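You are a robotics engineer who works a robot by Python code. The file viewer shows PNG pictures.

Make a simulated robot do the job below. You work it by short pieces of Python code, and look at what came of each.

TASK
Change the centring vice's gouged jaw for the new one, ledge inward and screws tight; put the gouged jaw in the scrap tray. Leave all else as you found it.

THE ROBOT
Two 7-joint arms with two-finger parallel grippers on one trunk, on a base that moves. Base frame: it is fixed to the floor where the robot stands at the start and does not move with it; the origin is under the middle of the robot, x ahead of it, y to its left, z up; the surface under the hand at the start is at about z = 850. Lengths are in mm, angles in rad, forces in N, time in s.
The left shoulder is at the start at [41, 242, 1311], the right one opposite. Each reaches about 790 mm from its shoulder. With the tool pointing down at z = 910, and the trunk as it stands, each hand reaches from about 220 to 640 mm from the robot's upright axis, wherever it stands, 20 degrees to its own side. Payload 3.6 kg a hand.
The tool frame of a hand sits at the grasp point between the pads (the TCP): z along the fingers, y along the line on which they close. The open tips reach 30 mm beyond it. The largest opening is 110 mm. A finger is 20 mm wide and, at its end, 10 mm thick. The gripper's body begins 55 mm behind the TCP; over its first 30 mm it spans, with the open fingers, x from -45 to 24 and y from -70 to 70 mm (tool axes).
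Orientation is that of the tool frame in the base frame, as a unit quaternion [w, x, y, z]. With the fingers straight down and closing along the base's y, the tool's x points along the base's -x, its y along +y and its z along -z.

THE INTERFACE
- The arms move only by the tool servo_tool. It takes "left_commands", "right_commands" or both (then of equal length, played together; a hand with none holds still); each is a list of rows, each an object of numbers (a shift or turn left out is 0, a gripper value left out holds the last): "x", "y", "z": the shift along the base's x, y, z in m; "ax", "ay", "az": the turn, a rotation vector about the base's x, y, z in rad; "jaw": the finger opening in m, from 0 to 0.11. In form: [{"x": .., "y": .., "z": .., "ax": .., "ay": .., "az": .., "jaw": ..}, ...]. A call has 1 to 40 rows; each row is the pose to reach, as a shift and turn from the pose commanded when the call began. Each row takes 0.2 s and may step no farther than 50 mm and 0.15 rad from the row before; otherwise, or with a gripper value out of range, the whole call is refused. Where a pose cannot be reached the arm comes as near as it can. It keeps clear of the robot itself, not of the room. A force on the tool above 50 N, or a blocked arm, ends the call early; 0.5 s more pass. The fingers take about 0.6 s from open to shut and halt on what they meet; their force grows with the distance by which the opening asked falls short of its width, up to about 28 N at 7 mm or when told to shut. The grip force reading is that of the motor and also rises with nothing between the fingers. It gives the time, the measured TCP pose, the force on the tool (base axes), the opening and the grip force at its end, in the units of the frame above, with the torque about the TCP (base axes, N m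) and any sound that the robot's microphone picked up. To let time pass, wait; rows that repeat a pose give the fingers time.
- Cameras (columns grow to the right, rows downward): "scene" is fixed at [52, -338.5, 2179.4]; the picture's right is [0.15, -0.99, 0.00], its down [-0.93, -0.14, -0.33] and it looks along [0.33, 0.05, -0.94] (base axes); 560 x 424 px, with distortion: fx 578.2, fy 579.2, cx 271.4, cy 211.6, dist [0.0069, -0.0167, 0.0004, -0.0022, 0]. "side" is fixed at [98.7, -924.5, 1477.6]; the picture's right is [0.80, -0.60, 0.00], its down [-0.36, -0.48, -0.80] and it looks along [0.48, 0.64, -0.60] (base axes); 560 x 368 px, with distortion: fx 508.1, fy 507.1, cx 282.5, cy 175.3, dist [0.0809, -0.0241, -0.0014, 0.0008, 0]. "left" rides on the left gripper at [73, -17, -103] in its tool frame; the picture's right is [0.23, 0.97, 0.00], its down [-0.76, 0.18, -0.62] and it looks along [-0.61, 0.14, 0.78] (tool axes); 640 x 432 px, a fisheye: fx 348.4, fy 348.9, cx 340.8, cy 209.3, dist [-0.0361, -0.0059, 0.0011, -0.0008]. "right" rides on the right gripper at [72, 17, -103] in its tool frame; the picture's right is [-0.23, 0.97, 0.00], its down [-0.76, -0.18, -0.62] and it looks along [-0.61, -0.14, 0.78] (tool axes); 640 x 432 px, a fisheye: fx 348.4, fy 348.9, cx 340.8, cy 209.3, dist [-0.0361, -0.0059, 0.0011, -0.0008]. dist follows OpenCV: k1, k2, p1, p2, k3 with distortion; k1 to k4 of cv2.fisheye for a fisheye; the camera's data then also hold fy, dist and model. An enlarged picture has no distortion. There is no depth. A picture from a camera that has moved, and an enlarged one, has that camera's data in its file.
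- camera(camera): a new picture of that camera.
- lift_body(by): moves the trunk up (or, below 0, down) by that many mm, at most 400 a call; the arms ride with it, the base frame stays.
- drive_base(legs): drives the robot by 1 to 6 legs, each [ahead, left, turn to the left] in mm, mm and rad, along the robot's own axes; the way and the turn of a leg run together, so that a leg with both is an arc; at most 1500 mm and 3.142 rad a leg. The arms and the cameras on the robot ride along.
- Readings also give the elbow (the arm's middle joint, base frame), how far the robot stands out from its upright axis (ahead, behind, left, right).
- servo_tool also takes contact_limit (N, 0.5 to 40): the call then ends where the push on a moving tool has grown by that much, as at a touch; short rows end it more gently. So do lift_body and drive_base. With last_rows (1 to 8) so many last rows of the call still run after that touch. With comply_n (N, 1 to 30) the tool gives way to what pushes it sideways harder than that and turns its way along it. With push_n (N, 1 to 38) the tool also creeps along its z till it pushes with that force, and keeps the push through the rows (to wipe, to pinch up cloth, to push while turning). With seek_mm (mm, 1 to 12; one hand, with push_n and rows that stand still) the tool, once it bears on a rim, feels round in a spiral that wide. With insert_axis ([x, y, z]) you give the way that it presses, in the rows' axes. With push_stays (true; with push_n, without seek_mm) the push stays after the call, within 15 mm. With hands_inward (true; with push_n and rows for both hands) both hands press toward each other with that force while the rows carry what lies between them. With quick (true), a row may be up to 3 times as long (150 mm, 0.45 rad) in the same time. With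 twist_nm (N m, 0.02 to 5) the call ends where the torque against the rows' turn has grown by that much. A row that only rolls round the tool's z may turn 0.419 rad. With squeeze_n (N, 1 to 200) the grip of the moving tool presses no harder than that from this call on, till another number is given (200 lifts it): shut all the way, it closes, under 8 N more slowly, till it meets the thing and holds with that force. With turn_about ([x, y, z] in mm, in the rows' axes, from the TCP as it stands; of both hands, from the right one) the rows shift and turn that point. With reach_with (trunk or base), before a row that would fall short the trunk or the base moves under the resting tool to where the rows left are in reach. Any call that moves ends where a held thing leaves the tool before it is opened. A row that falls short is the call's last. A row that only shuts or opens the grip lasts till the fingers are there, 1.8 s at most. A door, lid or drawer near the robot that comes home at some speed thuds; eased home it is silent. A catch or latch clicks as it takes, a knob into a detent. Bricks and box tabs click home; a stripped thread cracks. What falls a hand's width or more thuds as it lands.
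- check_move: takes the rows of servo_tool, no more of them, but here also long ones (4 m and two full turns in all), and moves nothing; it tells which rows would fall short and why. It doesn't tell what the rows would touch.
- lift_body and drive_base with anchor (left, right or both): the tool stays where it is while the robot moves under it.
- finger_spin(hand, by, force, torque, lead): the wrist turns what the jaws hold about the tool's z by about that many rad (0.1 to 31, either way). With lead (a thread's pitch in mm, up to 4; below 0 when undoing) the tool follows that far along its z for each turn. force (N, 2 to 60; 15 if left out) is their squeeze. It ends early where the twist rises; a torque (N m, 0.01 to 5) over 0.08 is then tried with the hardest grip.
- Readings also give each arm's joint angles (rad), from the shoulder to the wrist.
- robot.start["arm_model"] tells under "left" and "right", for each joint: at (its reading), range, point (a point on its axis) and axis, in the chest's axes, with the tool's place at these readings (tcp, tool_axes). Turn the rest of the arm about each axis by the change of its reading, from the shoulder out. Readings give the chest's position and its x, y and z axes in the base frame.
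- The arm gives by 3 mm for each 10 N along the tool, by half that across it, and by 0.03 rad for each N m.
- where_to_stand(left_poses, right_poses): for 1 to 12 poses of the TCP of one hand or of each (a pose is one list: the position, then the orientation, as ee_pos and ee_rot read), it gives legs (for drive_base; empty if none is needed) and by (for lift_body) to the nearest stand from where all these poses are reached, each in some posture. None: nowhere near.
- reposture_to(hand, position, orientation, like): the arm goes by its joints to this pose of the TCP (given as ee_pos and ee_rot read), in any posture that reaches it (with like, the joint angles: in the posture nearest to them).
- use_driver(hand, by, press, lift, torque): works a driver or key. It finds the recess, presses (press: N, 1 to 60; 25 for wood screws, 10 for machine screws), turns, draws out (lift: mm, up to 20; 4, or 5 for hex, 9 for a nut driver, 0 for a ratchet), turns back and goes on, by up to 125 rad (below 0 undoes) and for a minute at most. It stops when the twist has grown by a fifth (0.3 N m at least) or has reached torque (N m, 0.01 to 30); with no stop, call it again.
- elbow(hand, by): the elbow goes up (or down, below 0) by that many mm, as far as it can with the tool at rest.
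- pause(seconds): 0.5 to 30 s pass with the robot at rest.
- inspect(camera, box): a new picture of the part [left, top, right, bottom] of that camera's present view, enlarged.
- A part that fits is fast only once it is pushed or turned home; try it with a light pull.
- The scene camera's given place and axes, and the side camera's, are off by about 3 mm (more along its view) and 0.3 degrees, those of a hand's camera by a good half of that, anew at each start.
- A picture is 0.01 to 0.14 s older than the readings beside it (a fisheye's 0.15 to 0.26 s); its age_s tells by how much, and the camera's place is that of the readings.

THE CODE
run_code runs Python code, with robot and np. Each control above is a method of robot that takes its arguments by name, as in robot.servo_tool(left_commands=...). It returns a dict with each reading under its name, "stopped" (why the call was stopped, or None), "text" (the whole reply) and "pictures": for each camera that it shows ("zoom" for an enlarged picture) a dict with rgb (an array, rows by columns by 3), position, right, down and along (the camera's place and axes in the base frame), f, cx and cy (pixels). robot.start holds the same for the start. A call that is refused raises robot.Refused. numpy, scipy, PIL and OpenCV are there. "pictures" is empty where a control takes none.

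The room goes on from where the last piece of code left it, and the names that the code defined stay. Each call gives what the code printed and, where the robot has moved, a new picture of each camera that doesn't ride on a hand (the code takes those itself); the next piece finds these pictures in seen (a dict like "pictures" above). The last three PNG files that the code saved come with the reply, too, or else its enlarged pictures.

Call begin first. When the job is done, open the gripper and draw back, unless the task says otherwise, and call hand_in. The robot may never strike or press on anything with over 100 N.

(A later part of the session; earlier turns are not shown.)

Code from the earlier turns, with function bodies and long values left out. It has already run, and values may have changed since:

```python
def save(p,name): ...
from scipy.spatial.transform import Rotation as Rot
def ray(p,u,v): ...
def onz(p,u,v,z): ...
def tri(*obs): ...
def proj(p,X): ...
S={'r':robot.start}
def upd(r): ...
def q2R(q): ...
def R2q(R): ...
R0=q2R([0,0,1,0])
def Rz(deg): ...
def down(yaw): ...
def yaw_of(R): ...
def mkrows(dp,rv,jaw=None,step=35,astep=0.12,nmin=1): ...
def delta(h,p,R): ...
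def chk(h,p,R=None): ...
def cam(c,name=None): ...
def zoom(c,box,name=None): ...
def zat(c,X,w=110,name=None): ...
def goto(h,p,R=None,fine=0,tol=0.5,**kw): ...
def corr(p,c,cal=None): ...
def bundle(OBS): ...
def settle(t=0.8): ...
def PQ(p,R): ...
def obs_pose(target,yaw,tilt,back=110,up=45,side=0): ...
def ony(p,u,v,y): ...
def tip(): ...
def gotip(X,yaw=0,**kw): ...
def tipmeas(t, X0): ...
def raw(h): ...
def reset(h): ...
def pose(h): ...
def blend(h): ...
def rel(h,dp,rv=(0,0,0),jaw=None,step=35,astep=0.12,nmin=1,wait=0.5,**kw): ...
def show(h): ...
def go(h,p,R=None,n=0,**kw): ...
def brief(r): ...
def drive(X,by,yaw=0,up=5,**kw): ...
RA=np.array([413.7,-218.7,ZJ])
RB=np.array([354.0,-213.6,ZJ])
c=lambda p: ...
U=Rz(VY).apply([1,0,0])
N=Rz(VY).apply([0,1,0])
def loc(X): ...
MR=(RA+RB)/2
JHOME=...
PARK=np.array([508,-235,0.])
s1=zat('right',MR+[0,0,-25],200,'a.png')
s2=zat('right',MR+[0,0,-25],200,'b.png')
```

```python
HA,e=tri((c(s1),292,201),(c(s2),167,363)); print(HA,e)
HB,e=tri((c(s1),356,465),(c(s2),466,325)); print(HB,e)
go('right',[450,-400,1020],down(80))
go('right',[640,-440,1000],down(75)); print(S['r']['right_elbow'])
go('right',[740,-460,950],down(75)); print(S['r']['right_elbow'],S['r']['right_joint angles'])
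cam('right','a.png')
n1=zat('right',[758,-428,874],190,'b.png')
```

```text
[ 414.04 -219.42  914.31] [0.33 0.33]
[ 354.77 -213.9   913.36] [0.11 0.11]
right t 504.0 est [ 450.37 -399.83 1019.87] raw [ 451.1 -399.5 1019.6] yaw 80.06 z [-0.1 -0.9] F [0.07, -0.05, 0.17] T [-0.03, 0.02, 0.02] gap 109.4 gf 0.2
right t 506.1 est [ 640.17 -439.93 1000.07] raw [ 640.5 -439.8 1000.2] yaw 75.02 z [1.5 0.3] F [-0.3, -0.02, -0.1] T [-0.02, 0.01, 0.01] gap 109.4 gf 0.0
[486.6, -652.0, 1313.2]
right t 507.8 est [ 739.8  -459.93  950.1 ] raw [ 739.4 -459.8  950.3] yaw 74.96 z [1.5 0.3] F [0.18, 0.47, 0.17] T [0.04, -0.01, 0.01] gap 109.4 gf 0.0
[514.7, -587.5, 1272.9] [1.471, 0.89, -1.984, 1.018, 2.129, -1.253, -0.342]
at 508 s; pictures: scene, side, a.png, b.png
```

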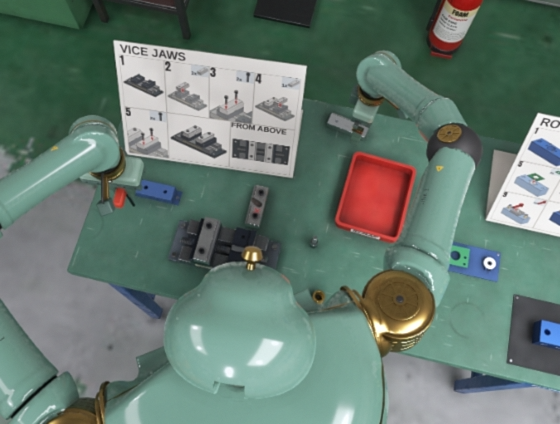

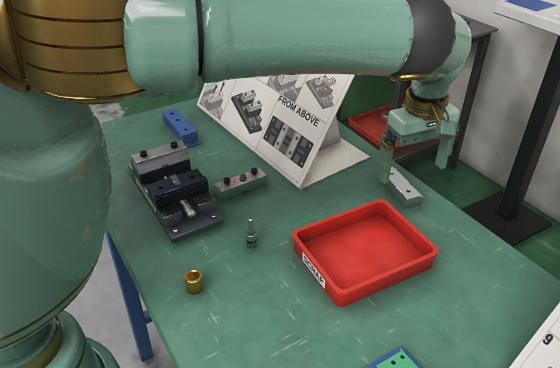

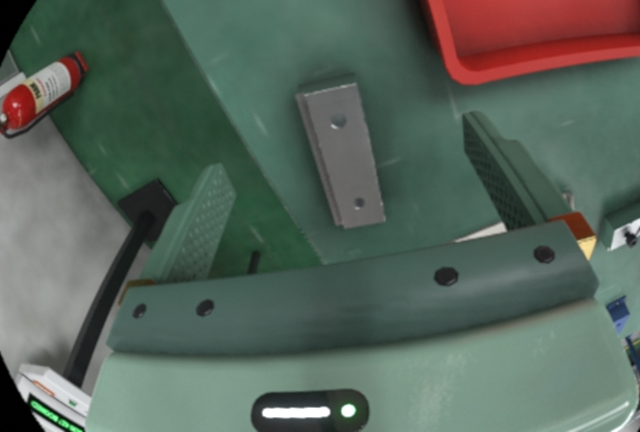

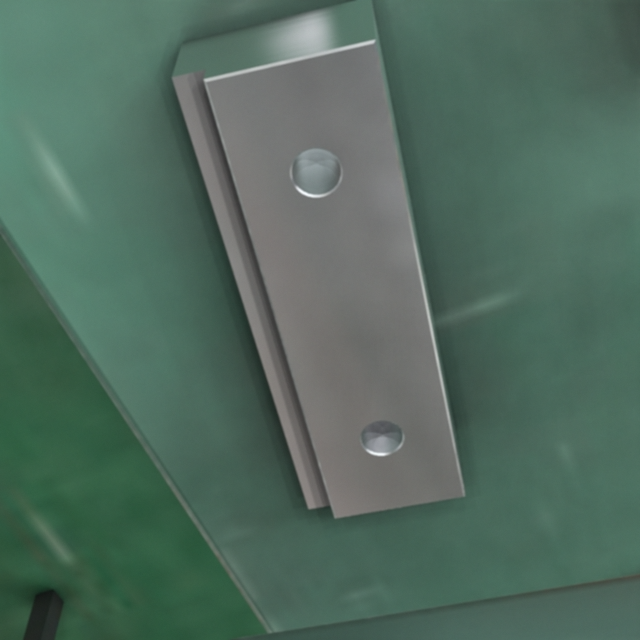

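```python
def jawfit(pic,pts,z):
    # pts: hole near camera, hole far, corners: near-ledge, near-back, far-ledge, far-back
    X=np.array([onz(c(pic),u,v,z) for u,v in pts])
    d=(X[0]-X[1])+(X[2]-X[4])+(X[3]-X[5]); 
    print('holes',np.linalg.norm(X[0]-X[1]),'len',np.linalg.norm(X[2]-X[4]),np.linalg.norm(X[3]-X[5]),'w',np.linalg.norm(X[2]-X[3]))
    return X.mean(0),np.degrees(np.arctan2(-d[1],-d[0]))
NC,NY=jawfit(n1,[(316,173),(382,438),(205,80),(375,42),(334,518),(465,496)],875.3); print(NC,NY)
NN=Rz(NY).apply([0,-1,0]); print(NN)
NG=NC+3*NN
go('right',[NG[0],NG[1],925],down(NY),jaw=56,n=1)
n2=zat('right',NC,210,'a.png')
print([proj(c(n2),NC+Rz(NY).apply([a,b,0])) for a,b in[(-30,0),(30,0),(-50,-14.5),(-50,14.5)]])
```

```text
holes 60.27505990958997 len 99.9862253641806 99.8623646515173 w 28.74079191101705
[ 751.86 -427.89  875.3 ] 74.96539173526793
[ 0.97 -0.26  0.  ]
right t 509.9 est [ 754.62 -428.69  925.02] raw [ 754.1 -428.8  925.1] yaw 74.98 z [-0.5  0.6] F [-0.28, -0.35, -0.31] T [-0.03, -0.01, 0.02] gap 56.3 gf 0.1
[array([279.15, 170.69]), array([351.62, 476.81]), array([152.49,  57.67]), array([343.44,   7.85])]
at 510 s; pictures: scene, side, a.png
```

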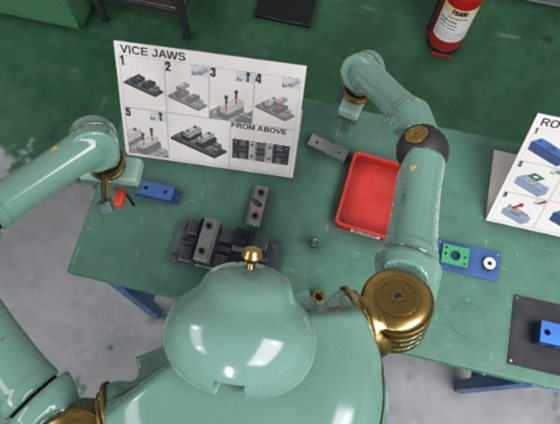

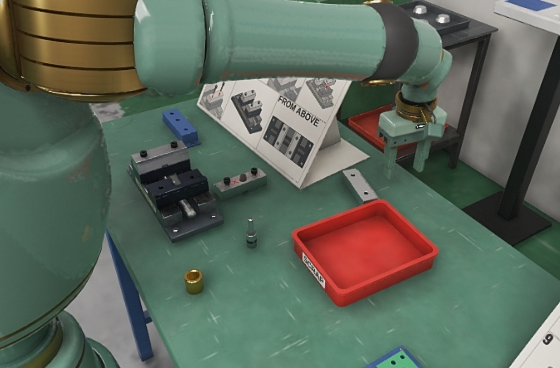

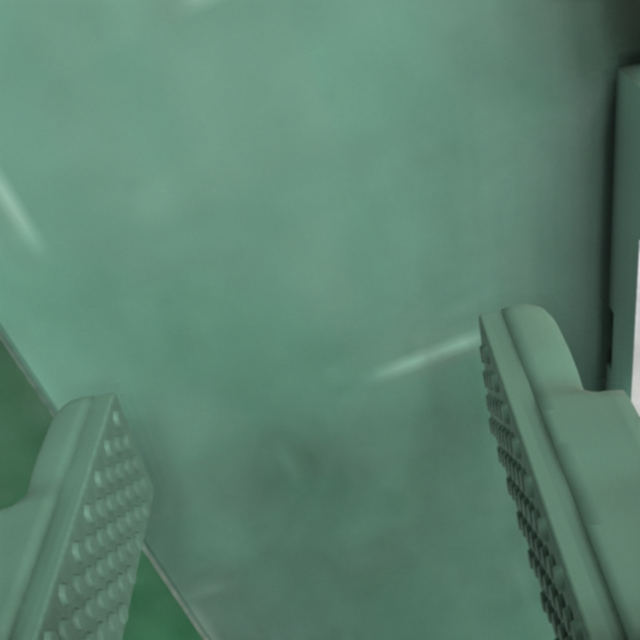

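```python
print(S['last']['text'])
go('right',[735,-430,965],down(75),jaw=110)
zoom('scene',[280,105,400,195],'a.png')
zoom('side',[315,150,408,212],'b.png')
cam('right','c.png')
```

```text
time: 509.4
left_ee_pos: [419.9, 12.1, 1120.3]
left_ee_rot: [-0.002, -0.001, 1.0, -0.003]
left_contact_force: [0.1, 0.4, -0.4]
left_torque: [0.0, 0.0, 0.01]
left_finger_gap: 17.0
left_gripper_force: 27.8
left_joint angles: [1.843, 0.415, -1.892, 1.621, 2.239, -1.588, 1.094]
left_elbow: [175.9, 154.1, 1372.0]
right_ee_pos: [754.1, -428.6, 925.1]
right_ee_rot: [0.0, -0.609, 0.793, 0.002]
right_contact_force: [-0.4, -0.1, -0.1]
right_torque: [-0.03, 0.01, 0.0]
right_finger_gap: 56.3
right_gripper_force: 0.0
right_joint angles: [1.379, 0.726, -1.934, 0.773, 2.185, -1.262, -0.417]
right_elbow: [518.6, -536.7, 1247.3]
right joints allow a turn about the tool's z of: [3.491, -2.618]
trunk travel left (down, up): [-431.0, 332.0]
robot x, y, heading: [57.8, -308.4, 0.525]
stands out: [595.0, 310.0, 413.0, 513.0]
chest position: [79.0, -299.3, 1318.8]
chest axes: [[0.8628, 0.5025, -0.0557], [-0.5033, 0.8641, 0.0001], [0.0481, 0.0279, 0.9985]]
right t 511.4 est [ 735.03 -430.05  964.92] raw [ 735.2 -430.3  964.5] yaw 74.98 z [0.3 0.2] F [-0.35, -0.02, -0.21] T [-0.02, -0.05, -0.02] gap 109.6 gf 0.0
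at 511 s; pictures: scene, side, a.png, b.png, c.png
```

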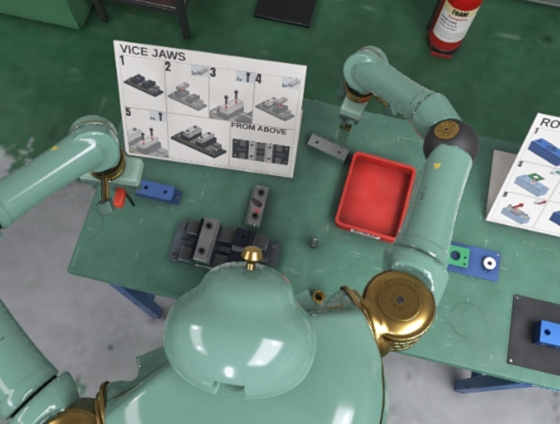

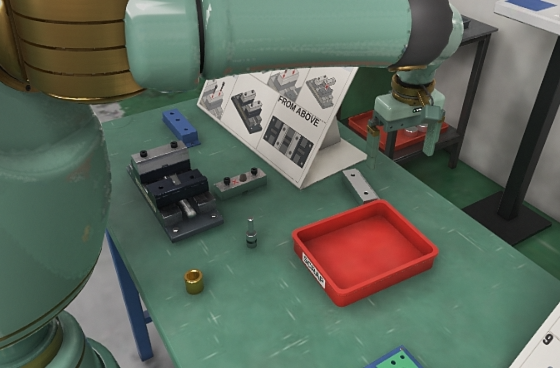

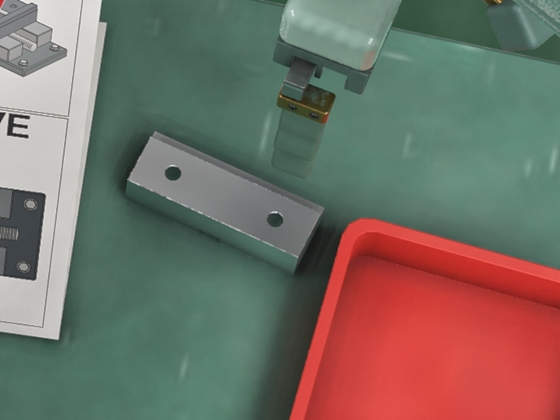

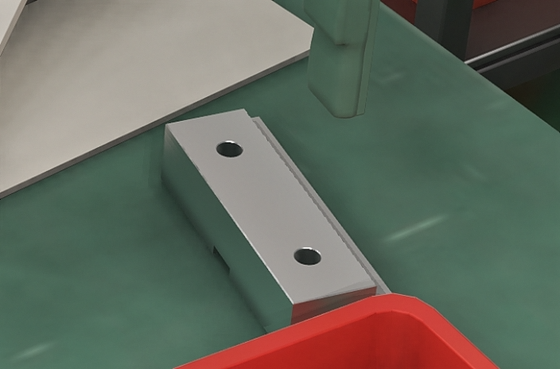

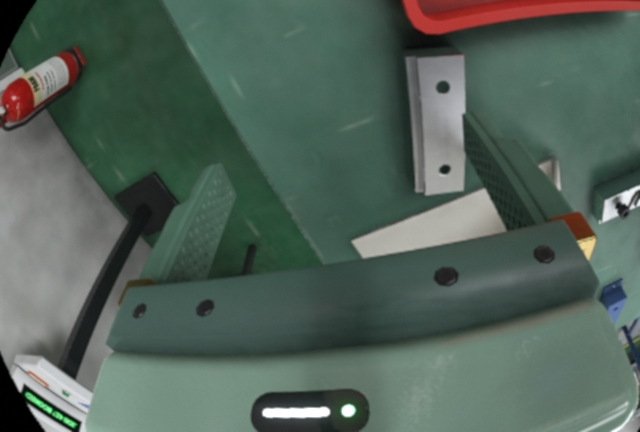

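```python
pr=cam('right')
print([onz(c(pr),u,v,851) for u,v in[(352,240),(487,189),(557,160)]])
go('right',[680,-425,960],down(67))
print(S['r']['right_elbow'])
pr=cam('right','a.png')
n1=zat('right',[695,-388,875],190,'b.png')
e1=zoom('right',[380,100,600,300],'c.png')
```

```text
[array([ 789.87, -307.29,  851.  ]), array([ 665.37, -303.88,  851.  ]), array([ 595.22, -302.59,  851.  ])]
right t 512.7 est [ 680.01 -425.1   960.11] raw [ 680.1 -425.7  960.8] yaw 67.02 z [-0.6 -0.1] F [-0.1, -0.13, -0.32] T [0.01, 0.01, -0.04] gap 109.6 gf 0.0
[506.7, -611.4, 1297.8]
at 513 s; pictures: scene, side, a.png, b.png, c.png
```

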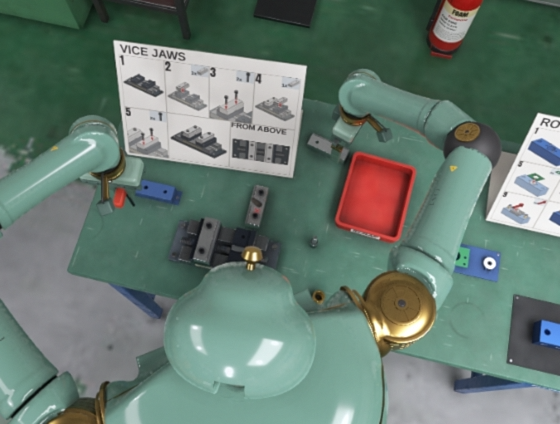

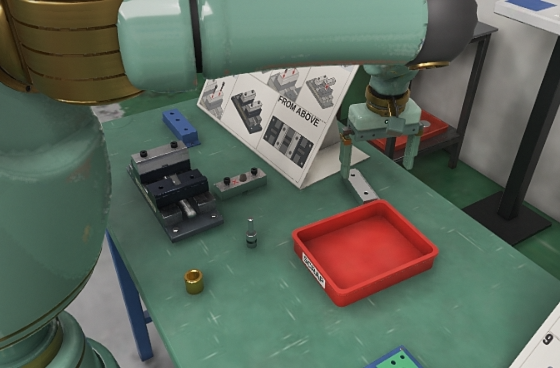

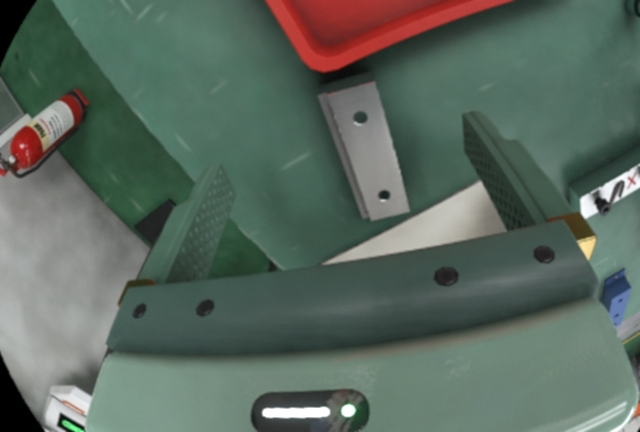

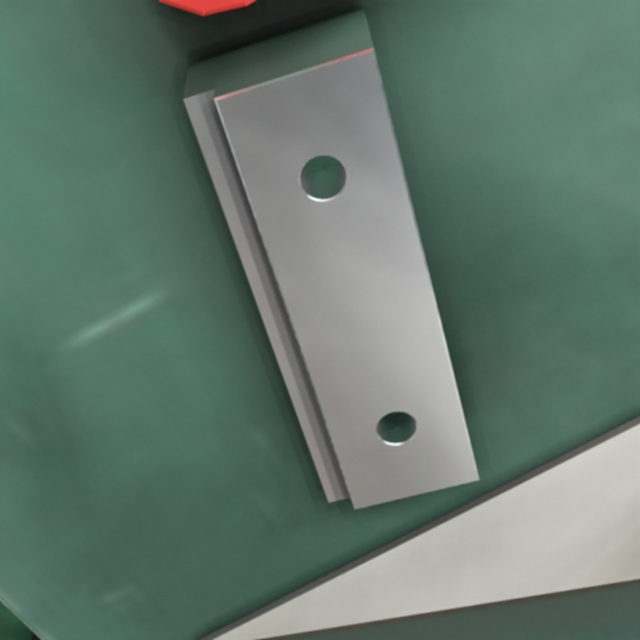

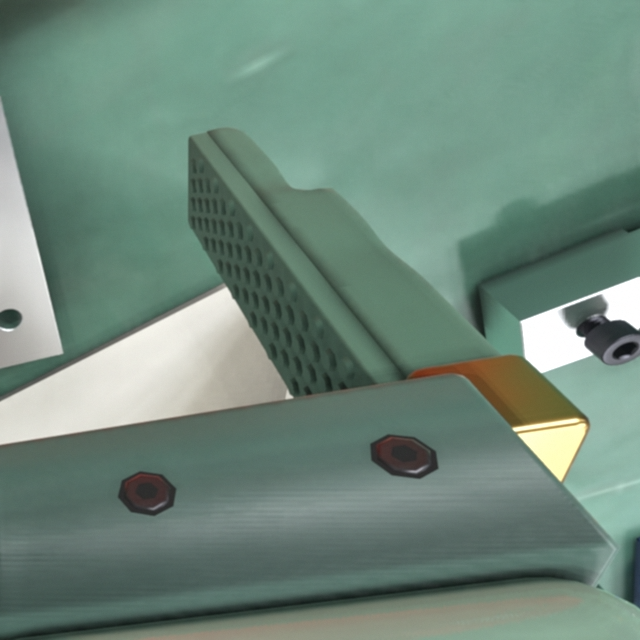

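```python
NC,NY=jawfit(n1,[(323,178),(397,427),(216,98),(374,50),(353,508),(479,481)],875.3); print(NC,NY)
NN=Rz(NY).apply([0,-1,0]);NU=Rz(NY).apply([1,0,0])
OFF=15
NG=NC+3*NN-OFF*NU; print(NG)
go('right',[NG[0],NG[1],955],down(NY),jaw=54)
go('right',[NG[0],NG[1],920],down(NY),step=8,contact_limit=4)
n2=zat('right',NC,210,'a.png')
print([proj(c(n2),NC+Rz(NY).apply([a,b,0])) for a,b in[(-30,0),(30,0),(-50,-14.5),(-50,14.5)]])
zoom('scene',[280,85,400,175],'b.png')
```

```text
holes 59.745425881029085 len 99.22686255376372 99.75214862758712 w 28.592442848308927
[ 684.67 -385.38  875.3 ] 71.50463778561792
[ 682.76 -400.55  875.3 ]
right t 514.2 est [ 682.63 -400.71  955.1 ] raw [ 681.7 -401.8  955.8] yaw 71.50 z [ 0.1 -0.2] F [-0.04, 0.07, 0.24] T [0.0, 0.02, -0.02] gap 53.5 gf 0.0
right t 516.6 est [ 682.77 -400.44  919.81] raw [ 682.9 -399.5  918.3] yaw 71.50 z [ 0.1 -0.2] F [0.27, -0.2, -0.26] T [-0.02, 0.0, -0.05] gap 53.5 gf 0.1
[array([278.96, 171.68]), array([348.42, 459.06]), array([154.44,  66.58]), array([344.34,  20.45])]
at 517 s; pictures: scene, side, a.png, b.png
```

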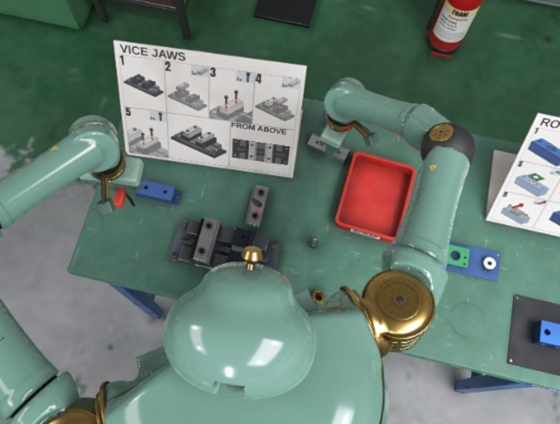

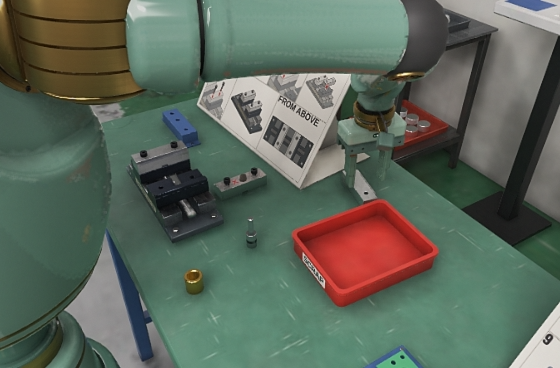

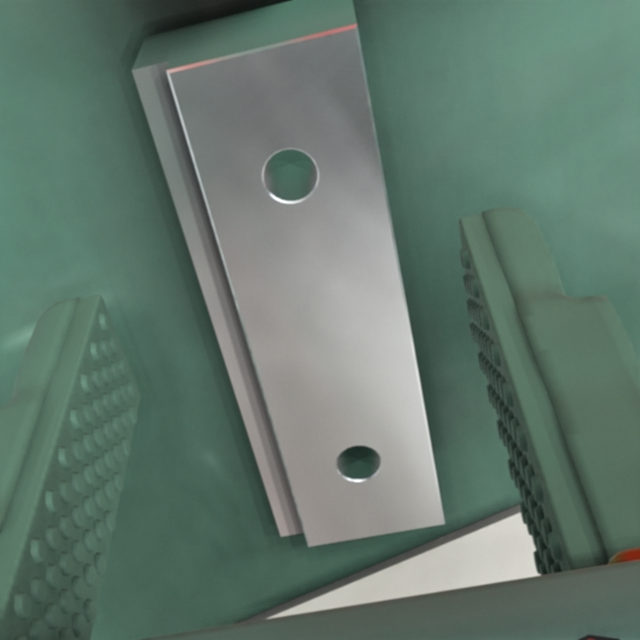

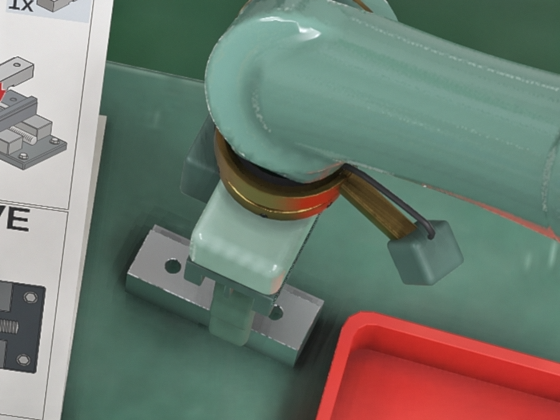

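```python
NC,NY=jawfit(n2,[(290,176),(358,464),(167,71),(357,27),(308,546),(444,524)],875.3); print(NC,NY)
NN=Rz(NY).apply([0,-1,0]);NU=Rz(NY).apply([1,0,0])
NG=NC+3*NN
r=go('right',[NG[0],NG[1],915],down(NY),step=4,contact_limit=3)
if not r['stopped']:
    r=go('right',[NG[0],NG[1],889.3],down(NY),step=4,contact_limit=3)
g0=zoom('right',[230,40,450,260],'a.png')
zoom('scene',[280,85,400,175],'b.png')
```

```text
holes 60.547275645733215 len 100.08637918450214 100.02309787332936 w 28.989731029594765
[ 683.49 -383.66  875.3 ] 71.56196241216192
right t 518.5 est [ 686.33 -384.65  915.04] raw [ 686.3 -385.   915.4] yaw 71.55 z [ 0.1 -0.2] F [-0.02, 0.24, 0.12] T [0.0, 0.02, -0.01] gap 53.5 gf 0.1
right t 520.7 est [ 686.47 -384.6   889.23] raw [ 687.6 -384.6  888.7] yaw 71.55 z [ 0.1 -0.2] F [0.52, -0.02, -0.35] T [0.01, 0.0, 0.01] gap 53.5 gf 0.0
at 521 s; pictures: scene, side, a.png, b.png
```

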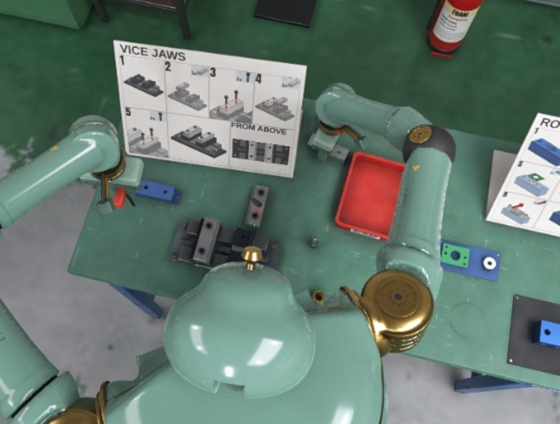

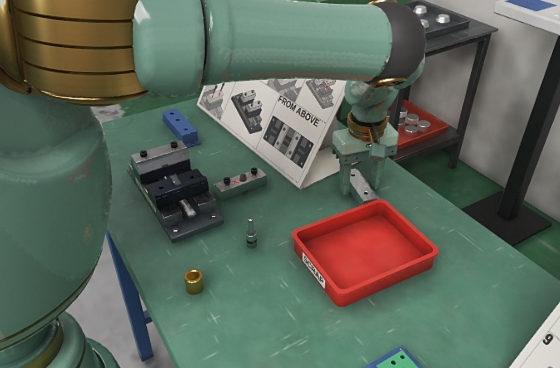

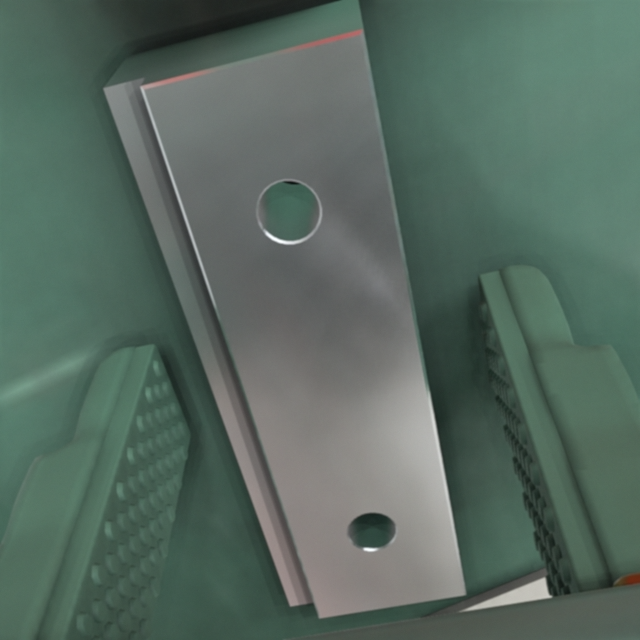

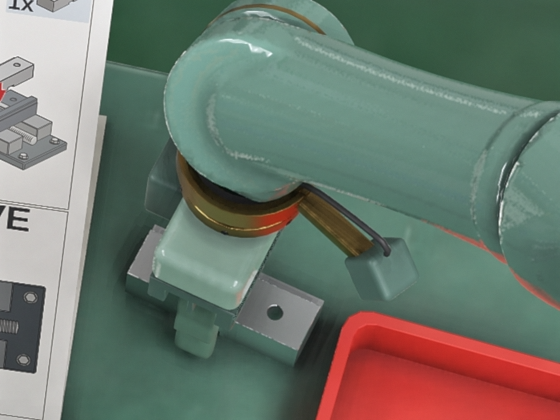

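```python
rel('right',-1.4*NU+1.0*NN)
upd(robot.servo_tool(right_commands=[{'jaw':0.0}],squeeze_n=8)); show('right')
upd(robot.servo_tool(right_commands=[{'jaw':0.0}]*3,squeeze_n=200)); settle(0.5); show('right')
r=rel('right',[0,0,45],step=8,contact_limit=8); show('right')
if not r['stopped']:
    go('right',[660,-420,1005],down(NY),step=20)
    go('right',[520,-400,1010],down(90),step=25)
    go('right',[420,-260,1010],down(175.3),step=25)
    go('right',[JHOME[0][0],JHOME[0][1],985],down(175.3),step=15,n=1)
    g1=zoom('right',[230,40,450,260],'a.png'); zoom('side',[125,120,218,181],'b.png')
```

```text
right t 523.4 est [ 687.04 -386.38  889.24] raw [ 687.6 -387.1  889.8] yaw 71.54 z [ 0.2 -0.3] F [0.07, -0.05, 0.1] T [0.07, -0.01, -0.02] gap 34.8 gf 6.0
right t 524.6 est [ 687.04 -386.38  889.24] raw [ 687.2 -387.1  889.8] yaw 71.54 z [ 0.2 -0.3] F [0.02, -0.35, 1.79] T [0.15, -0.07, 0.02] gap 34.9 gf 28.1
right t 527.3 est [ 687.08 -386.61  934.23] raw [ 687.4 -388.5  934.1] yaw 71.52 z [ 0.  -0.4] F [0.19, 0.04, -2.13] T [0.0, 0.01, 0.02] gap 34.9 gf 28.0
right t 529.3 est [ 660.07 -420.17 1005.1 ] raw [ 660.2 -420.5 1005.3] yaw 71.49 z [-0.5 -0.4] F [0.23, -0.21, -2.22] T [0.01, -0.02, 0.01] gap 34.9 gf 27.8
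right t 531.4 est [ 520.1  -399.97 1010.17] raw [ 520.3 -399.9 1010.5] yaw 90.00 z [0.  0.9] F [0.24, -0.08, -2.11] T [-0.03, -0.01, 0.02] gap 34.9 gf 28.1
right t 534.9 est [ 420.2  -259.7  1009.53] raw [ 420.6 -259.1 1008.6] yaw 175.38 z [-0.7  0. ] F [-0.26, -0.11, -1.9] T [0.02, 0.01, -0.02] gap 34.9 gf 27.5
right t 537.7 est [ 384.06 -213.33  985.08] raw [ 384.2 -213.8  985.3] yaw 175.36 z [-0.5  0. ] F [0.18, -0.21, -2.01] T [0.01, -0.03, -0.06] gap 34.9 gf 27.5
at 538 s; pictures: scene, side, a.png, b.png
```

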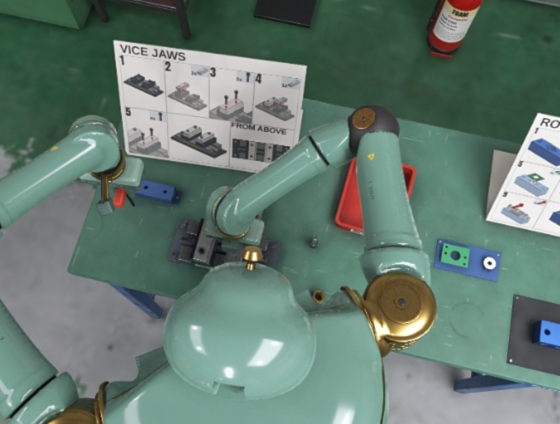

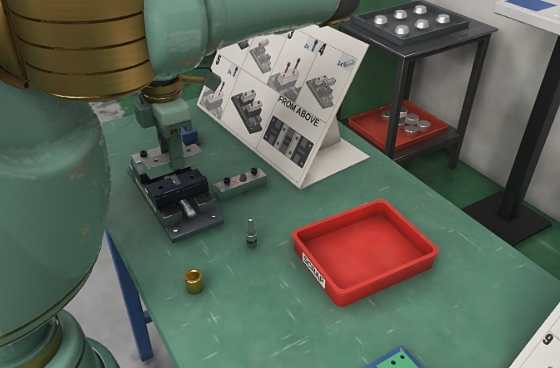

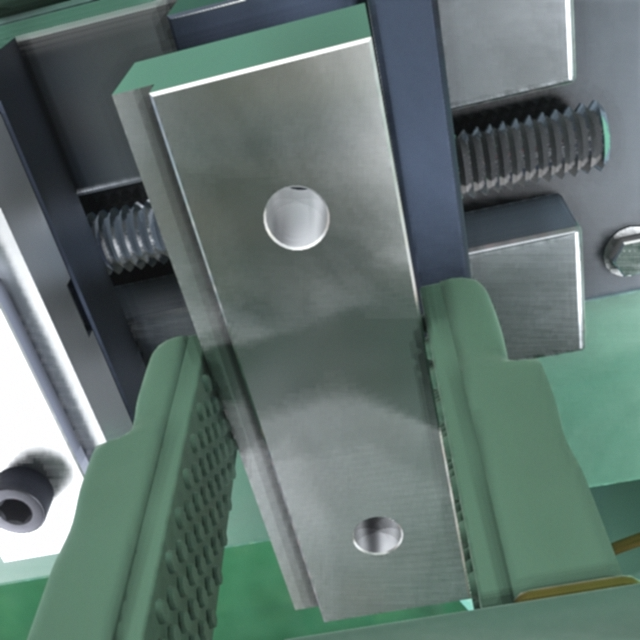

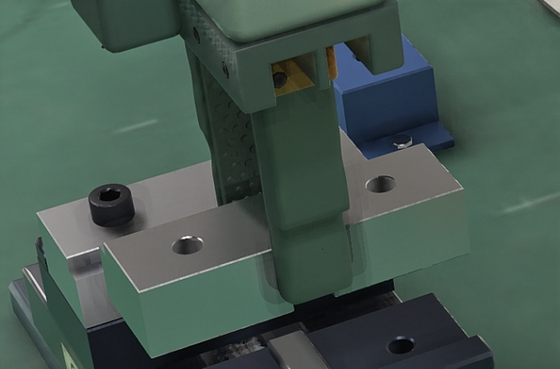

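```python
T=JHOME[0]-0.5*U
go('right',T+1.5*N+[0,0,14],JHOME[1],step=7)
r=go('right',T+1.5*N+[0,0,5.5],JHOME[1],step=1.5,contact_limit=3)
g2=zoom('right',[230,40,450,260],'a.png')
if not r['stopped']:
    r=rel('right',-1.4*N,step=0.5,contact_limit=3); show('right')
    r=rel('right',[0,0,-8],step=0.7,contact_limit=5); settle(0.5); show('right')
g3=zoom('right',[230,40,450,260],'b.png'); zoom('side',[125,130,218,191],'c.png')
```

```text
right t 539.4 est [ 383.59 -211.66  963.83] raw [ 383.4 -211.8  964. ] yaw 175.26 z [0.9 0.1] F [-0.54, 0.2, -2.2] T [0.0, 0.0, -0.01] gap 34.9 gf 27.4
right t 541.4 est [ 383.61 -211.46  955.3 ] raw [ 383.5 -210.6  955.4] yaw 175.26 z [0.7 0. ] F [0.12, -0.05, -1.83] T [0.0, 0.01, -0.01] gap 34.9 gf 27.7
right t 542.9 est [ 383.43 -212.69  955.3 ] raw [ 383.  -211.7  955.3] yaw 175.25 z [1.5 0.3] F [0.07, -0.23, -2.32] T [0.0, 0.01, -0.04] gap 34.9 gf 27.4
!! stopped in row 12 (right hand): the force on the tool changed by as much as was asked; the commanded pose now lies on the row's line, as far along as the tool got []
right t 546.6 est [ 383.6 -212.3  949.7] raw [ 383.6 -212.3  949.7] yaw 175.19 z [ 4.  -0.2] F [1.82, -0.34, -1.29] T [0.03, -0.05, -0.08] gap 34.9 gf 27.6
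at 547 s; pictures: scene, side, a.png, b.png, c.png
```

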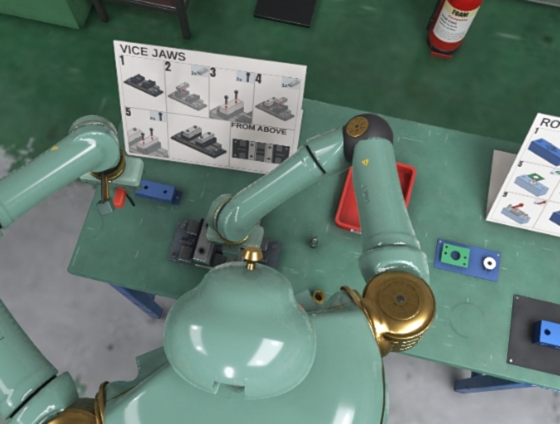

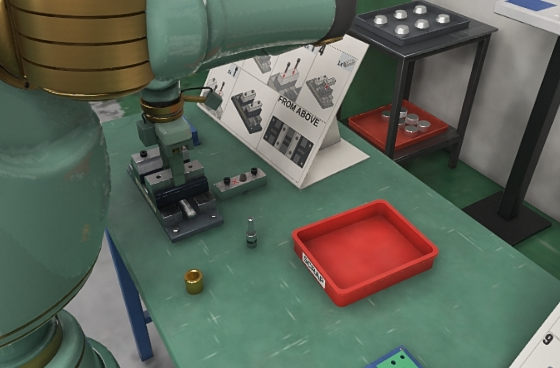

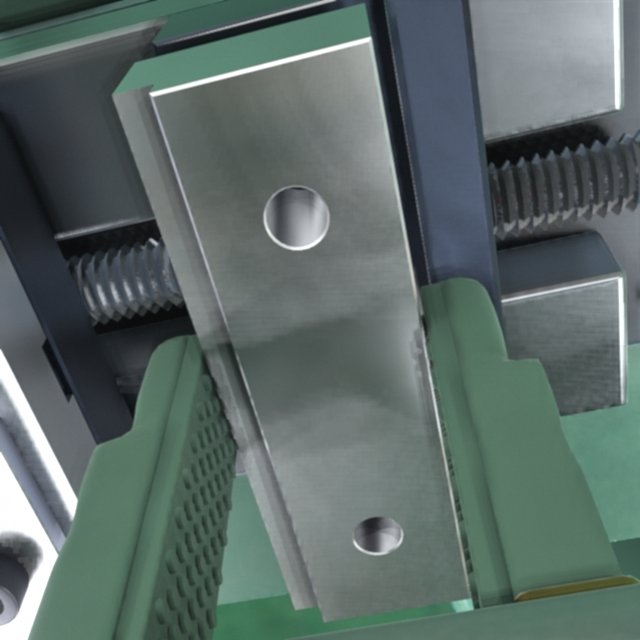

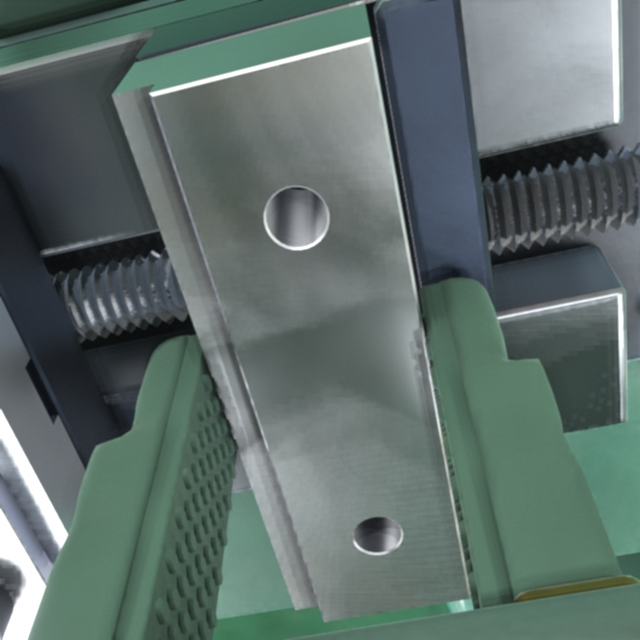

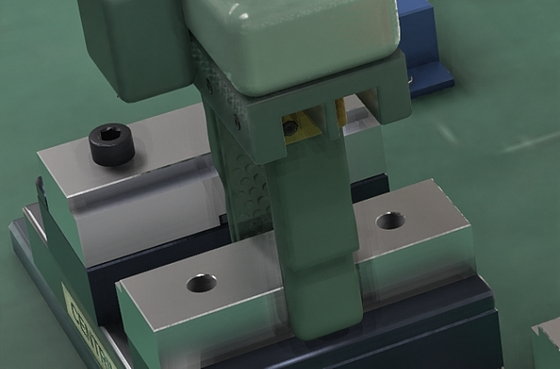

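```python
r=rel('right',[0,0,-1.5]-0.4*N,step=0.5); show('right')
r=rel('right',[0,0,-2.0],step=0.5,contact_limit=8); settle(0.5); show('right')
r=rel('right',[0,0,2.0],step=1); show('right')
upd(robot.servo_tool(right_commands=[{'jaw':0.05}]*4)); settle(0.5); reset('right')
rel('right',[0,0,50],step=15)
# camera nearly straight above the holes
def cam_over(X,yaw,h=150,tilt=20):
    R=Rz(yaw)*Rot.from_euler('y',tilt,degrees=True)*R0
    return np.array(X)+[0,0,h]-R.apply([72,17,-103]),R
p,R=cam_over(RA,175.3,175,15); print(p)
go('right',p,R,jaw=100)
h1=zat('right',RA,110,'a.png')
p,R=cam_over(RB,175.3,175,15); go('right',p,R)
h2=zat('right',RB,110,'b.png'); zoom('side',[125,130,218,191],'c.png')
```

```text
right t 548.0 est [ 383.63 -212.45  948.9 ] raw [ 383.7 -212.2  949.6] yaw 175.19 z [ 3.  -0.1] F [2.13, -0.27, 1.28] T [0.05, 0.07, -0.05] gap 34.9 gf 28.0
right t 550.0 est [ 383.62 -212.43  947.8 ] raw [ 383.6 -212.4  949.6] yaw 175.19 z [ 3.3 -0.1] F [2.62, -1.14, 7.12] T [0.06, 0.08, 0.0] gap 34.9 gf 27.8
right t 551.0 est [ 383.62 -212.42  949.75] raw [ 383.6 -212.4  949.6] yaw 175.19 z [ 3.5 -0.1] F [2.2, -1.16, 4.18] T [-0.05, 0.07, 0.0] gap 34.9 gf 27.6
[ 372.35 -198.24  991.07]
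right t 556.3 est [ 372.33 -198.    990.52] raw [ 372.3 -197.5  989.4] yaw 175.37 z [257.7 -21.5] F [0.46, 0.11, -0.13] T [0.01, -0.04, -0.02] gap 100.3 gf 0.0
right t 557.6 est [ 312.31 -193.16  991.56] raw [ 311.3 -193.2  993. ] yaw 175.35 z [257.7 -21.4] F [-0.01, -0.05, -0.17] T [0.0, -0.01, 0.02] gap 100.3 gf 0.1
at 558 s; pictures: scene, side, a.png, b.png, c.png
```

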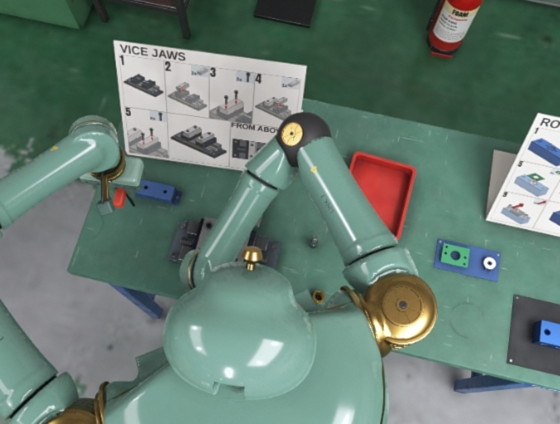

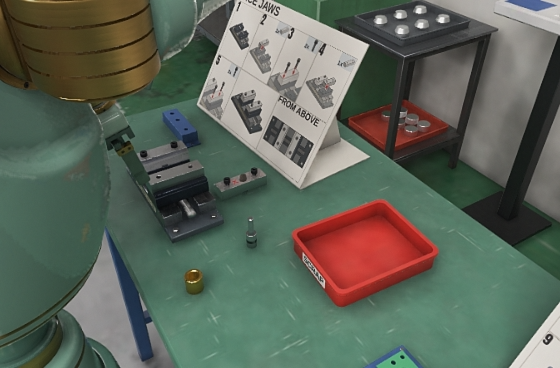

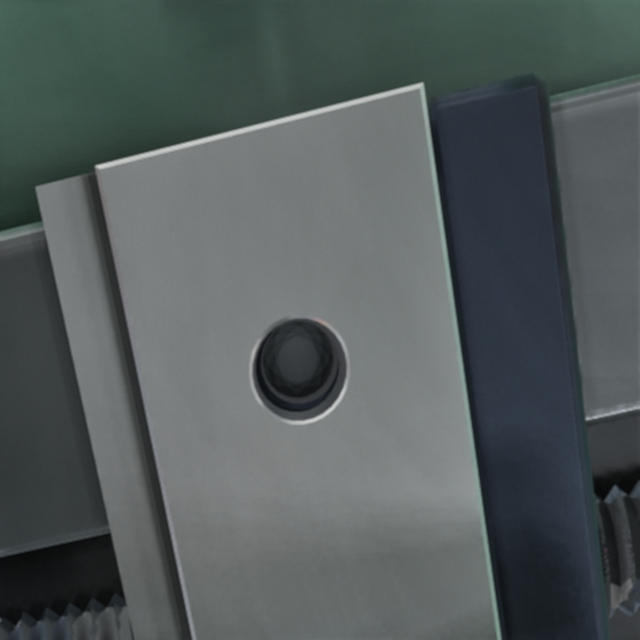

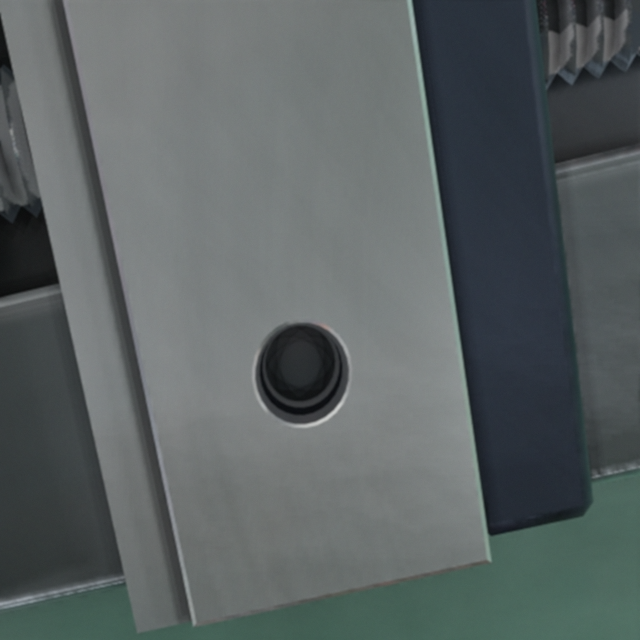

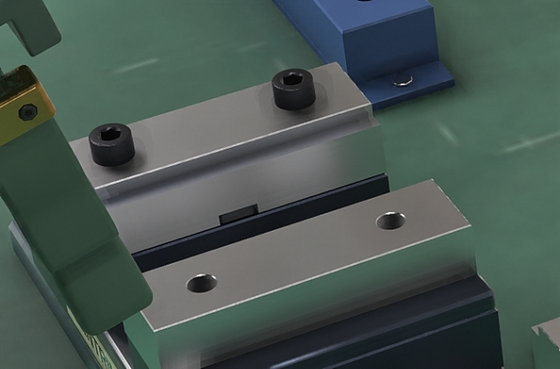

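```python
go('right',[400,-225,1015],down(175.3))
go('right',[450,-240,1010],down(90),jaw=30)
PA=np.array([538.2,-240,873.6]);PB=np.array([478.4,-235,873.6])
go('right',[PB[0]+8,PB[1],985],down(90))
print(S['r']['right_elbow'],S['r']['right_joint angles'])
cam('right','a.png'); zoom('side',[200,140,293,201],'b.png')
```

```text
right t 559.0 est [ 400.13 -225.13 1014.53] raw [ 400.4 -225.4 1013.6] yaw 175.34 z [-0.7  0. ] F [-0.12, 0.09, -0.22] T [0.0, -0.01, 0.01] gap 100.3 gf 0.0
right t 562.6 est [ 450.47 -240.17 1009.5 ] raw [ 451.4 -240.5 1008.5] yaw 90.00 z [0.9 0.9] F [0.23, -0.13, 0.51] T [0.0, 0.0, 0.01] gap 30.4 gf 0.1
right t 563.9 est [ 486.6  -235.32  984.77] raw [ 487.2 -236.3  984.1] yaw 90.04 z [-0.   0.7] F [0.22, -0.05, 0.01] T [0.05, -0.04, -0.02] gap 30.4 gf 0.1
[528.4, -487.0, 1311.7] [1.639, 0.576, -2.075, 1.869, 1.784, -1.288, 0.642]
at 564 s; pictures: scene, side, a.png, b.png
```

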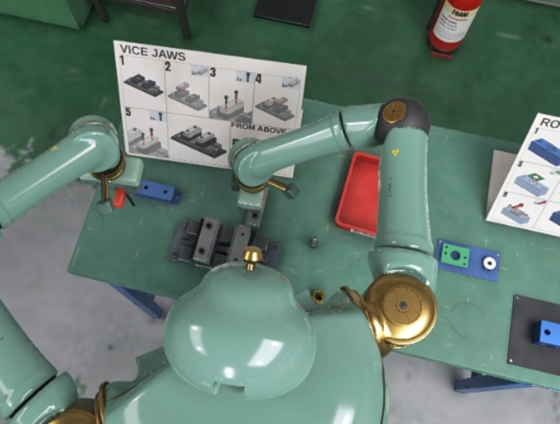

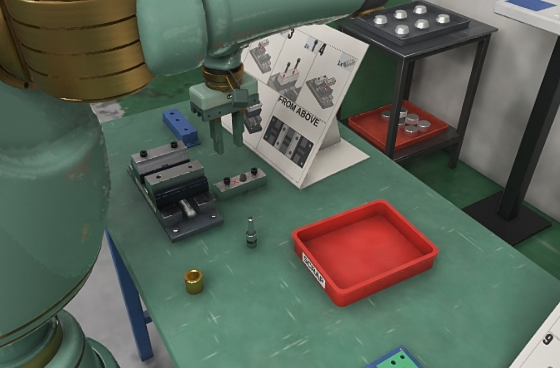

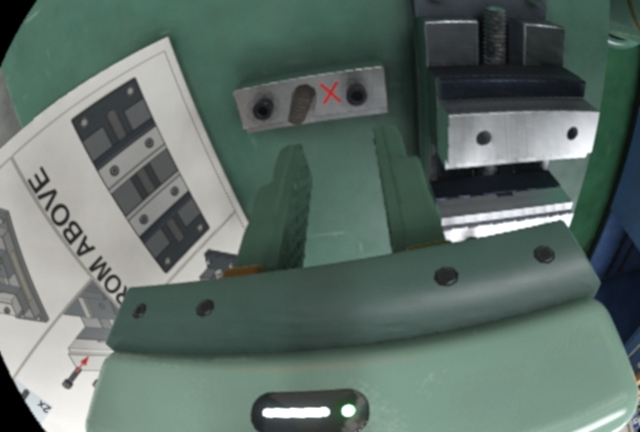

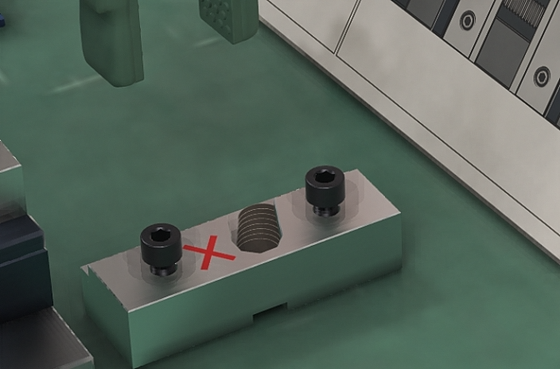

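```python
go('right',[PB[0],PB[1],930],down(90),step=15,contact_limit=4,jaw=26)
z=zat('right',PB+[0,0,14],110,'a.png'); print(proj(c(z),PB+[0,0,14.7]))
```

```text
right t 567.0 est [ 478.44 -234.84  929.96] raw [ 478.6 -234.2  929.8] yaw 90.03 z [-0.   0.6] F [-0.06, -0.03, -0.13] T [-0.04, -0.03, -0.03] gap 26.3 gf 0.1
[331.49 330.49]
at 567 s; pictures: scene, side, a.png
```

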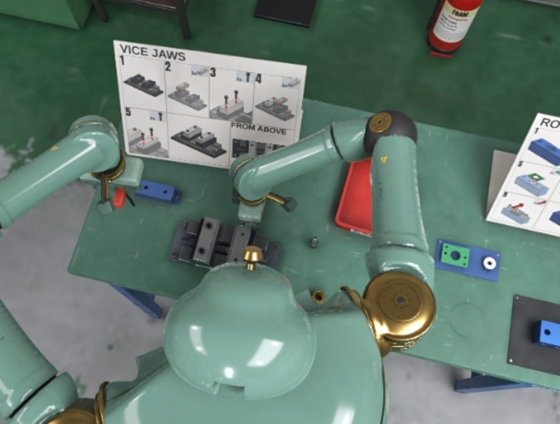

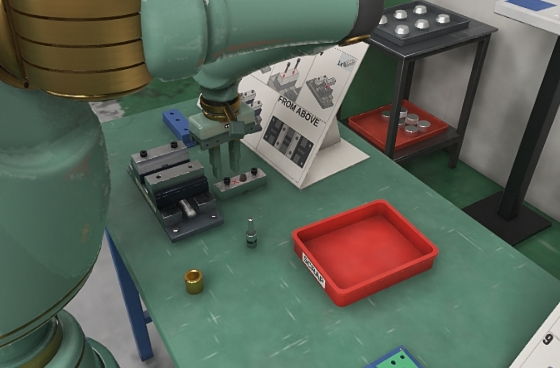

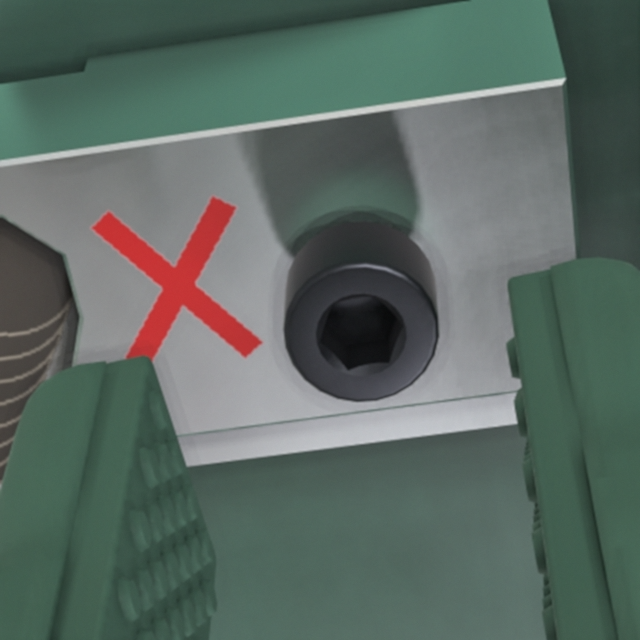

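```python
X=onz(c(z),362,332,873.6+14.7); print(X)
r=go('right',[X[0],X[1],908],down(90),step=4,contact_limit=3)
z=zat('right',X,110,'a.png'); print(proj(c(z),X))
upd(robot.servo_tool(right_commands=[{'jaw':0.0}],squeeze_n=6)); show('right')
upd(robot.servo_tool(right_commands=[{'jaw':0.0}]*3,squeeze_n=20)); settle(0.5); show('right')
r=rel('right',[0,0,34],step=4,contact_limit=3); show('right')
p,R=pose('right')
z=zat('right',p+R.apply([0,0,35]),110,'b.png'); zoom('side',[190,130,283,191],'c.png')
```

```text
[ 475.91 -234.29  888.3 ]
right t 569.0 est [ 475.78 -234.19  907.88] raw [ 475.1 -233.7  907.3] yaw 90.03 z [-0.   0.5] F [0.32, -0.18, -0.12] T [0.02, 0.0, 0.0] gap 26.3 gf 0.1
[331.31 318.43]
right t 570.3 est [ 475.78 -234.19  907.88] raw [ 475.6 -233.7  907.1] yaw 90.03 z [-0.   0.5] F [0.09, -0.13, -0.09] T [0.03, 0.0, -0.01] gap 12.8 gf 6.3
right t 571.5 est [ 475.78 -234.19  907.88] raw [ 476.2 -233.2  908.6] yaw 90.03 z [-0.   0.5] F [0.39, -0.34, 0.0] T [0.01, -0.02, -0.01] gap 12.7 gf 15.9
right t 574.3 est [ 475.88 -234.06  941.83] raw [ 476.5 -233.3  941.5] yaw 90.02 z [-0.6  0.6] F [0.31, -0.14, -0.06] T [-0.03, -0.02, -0.01] gap 12.7 gf 15.8
at 574 s; pictures: scene, side, a.png, b.png, c.png
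```

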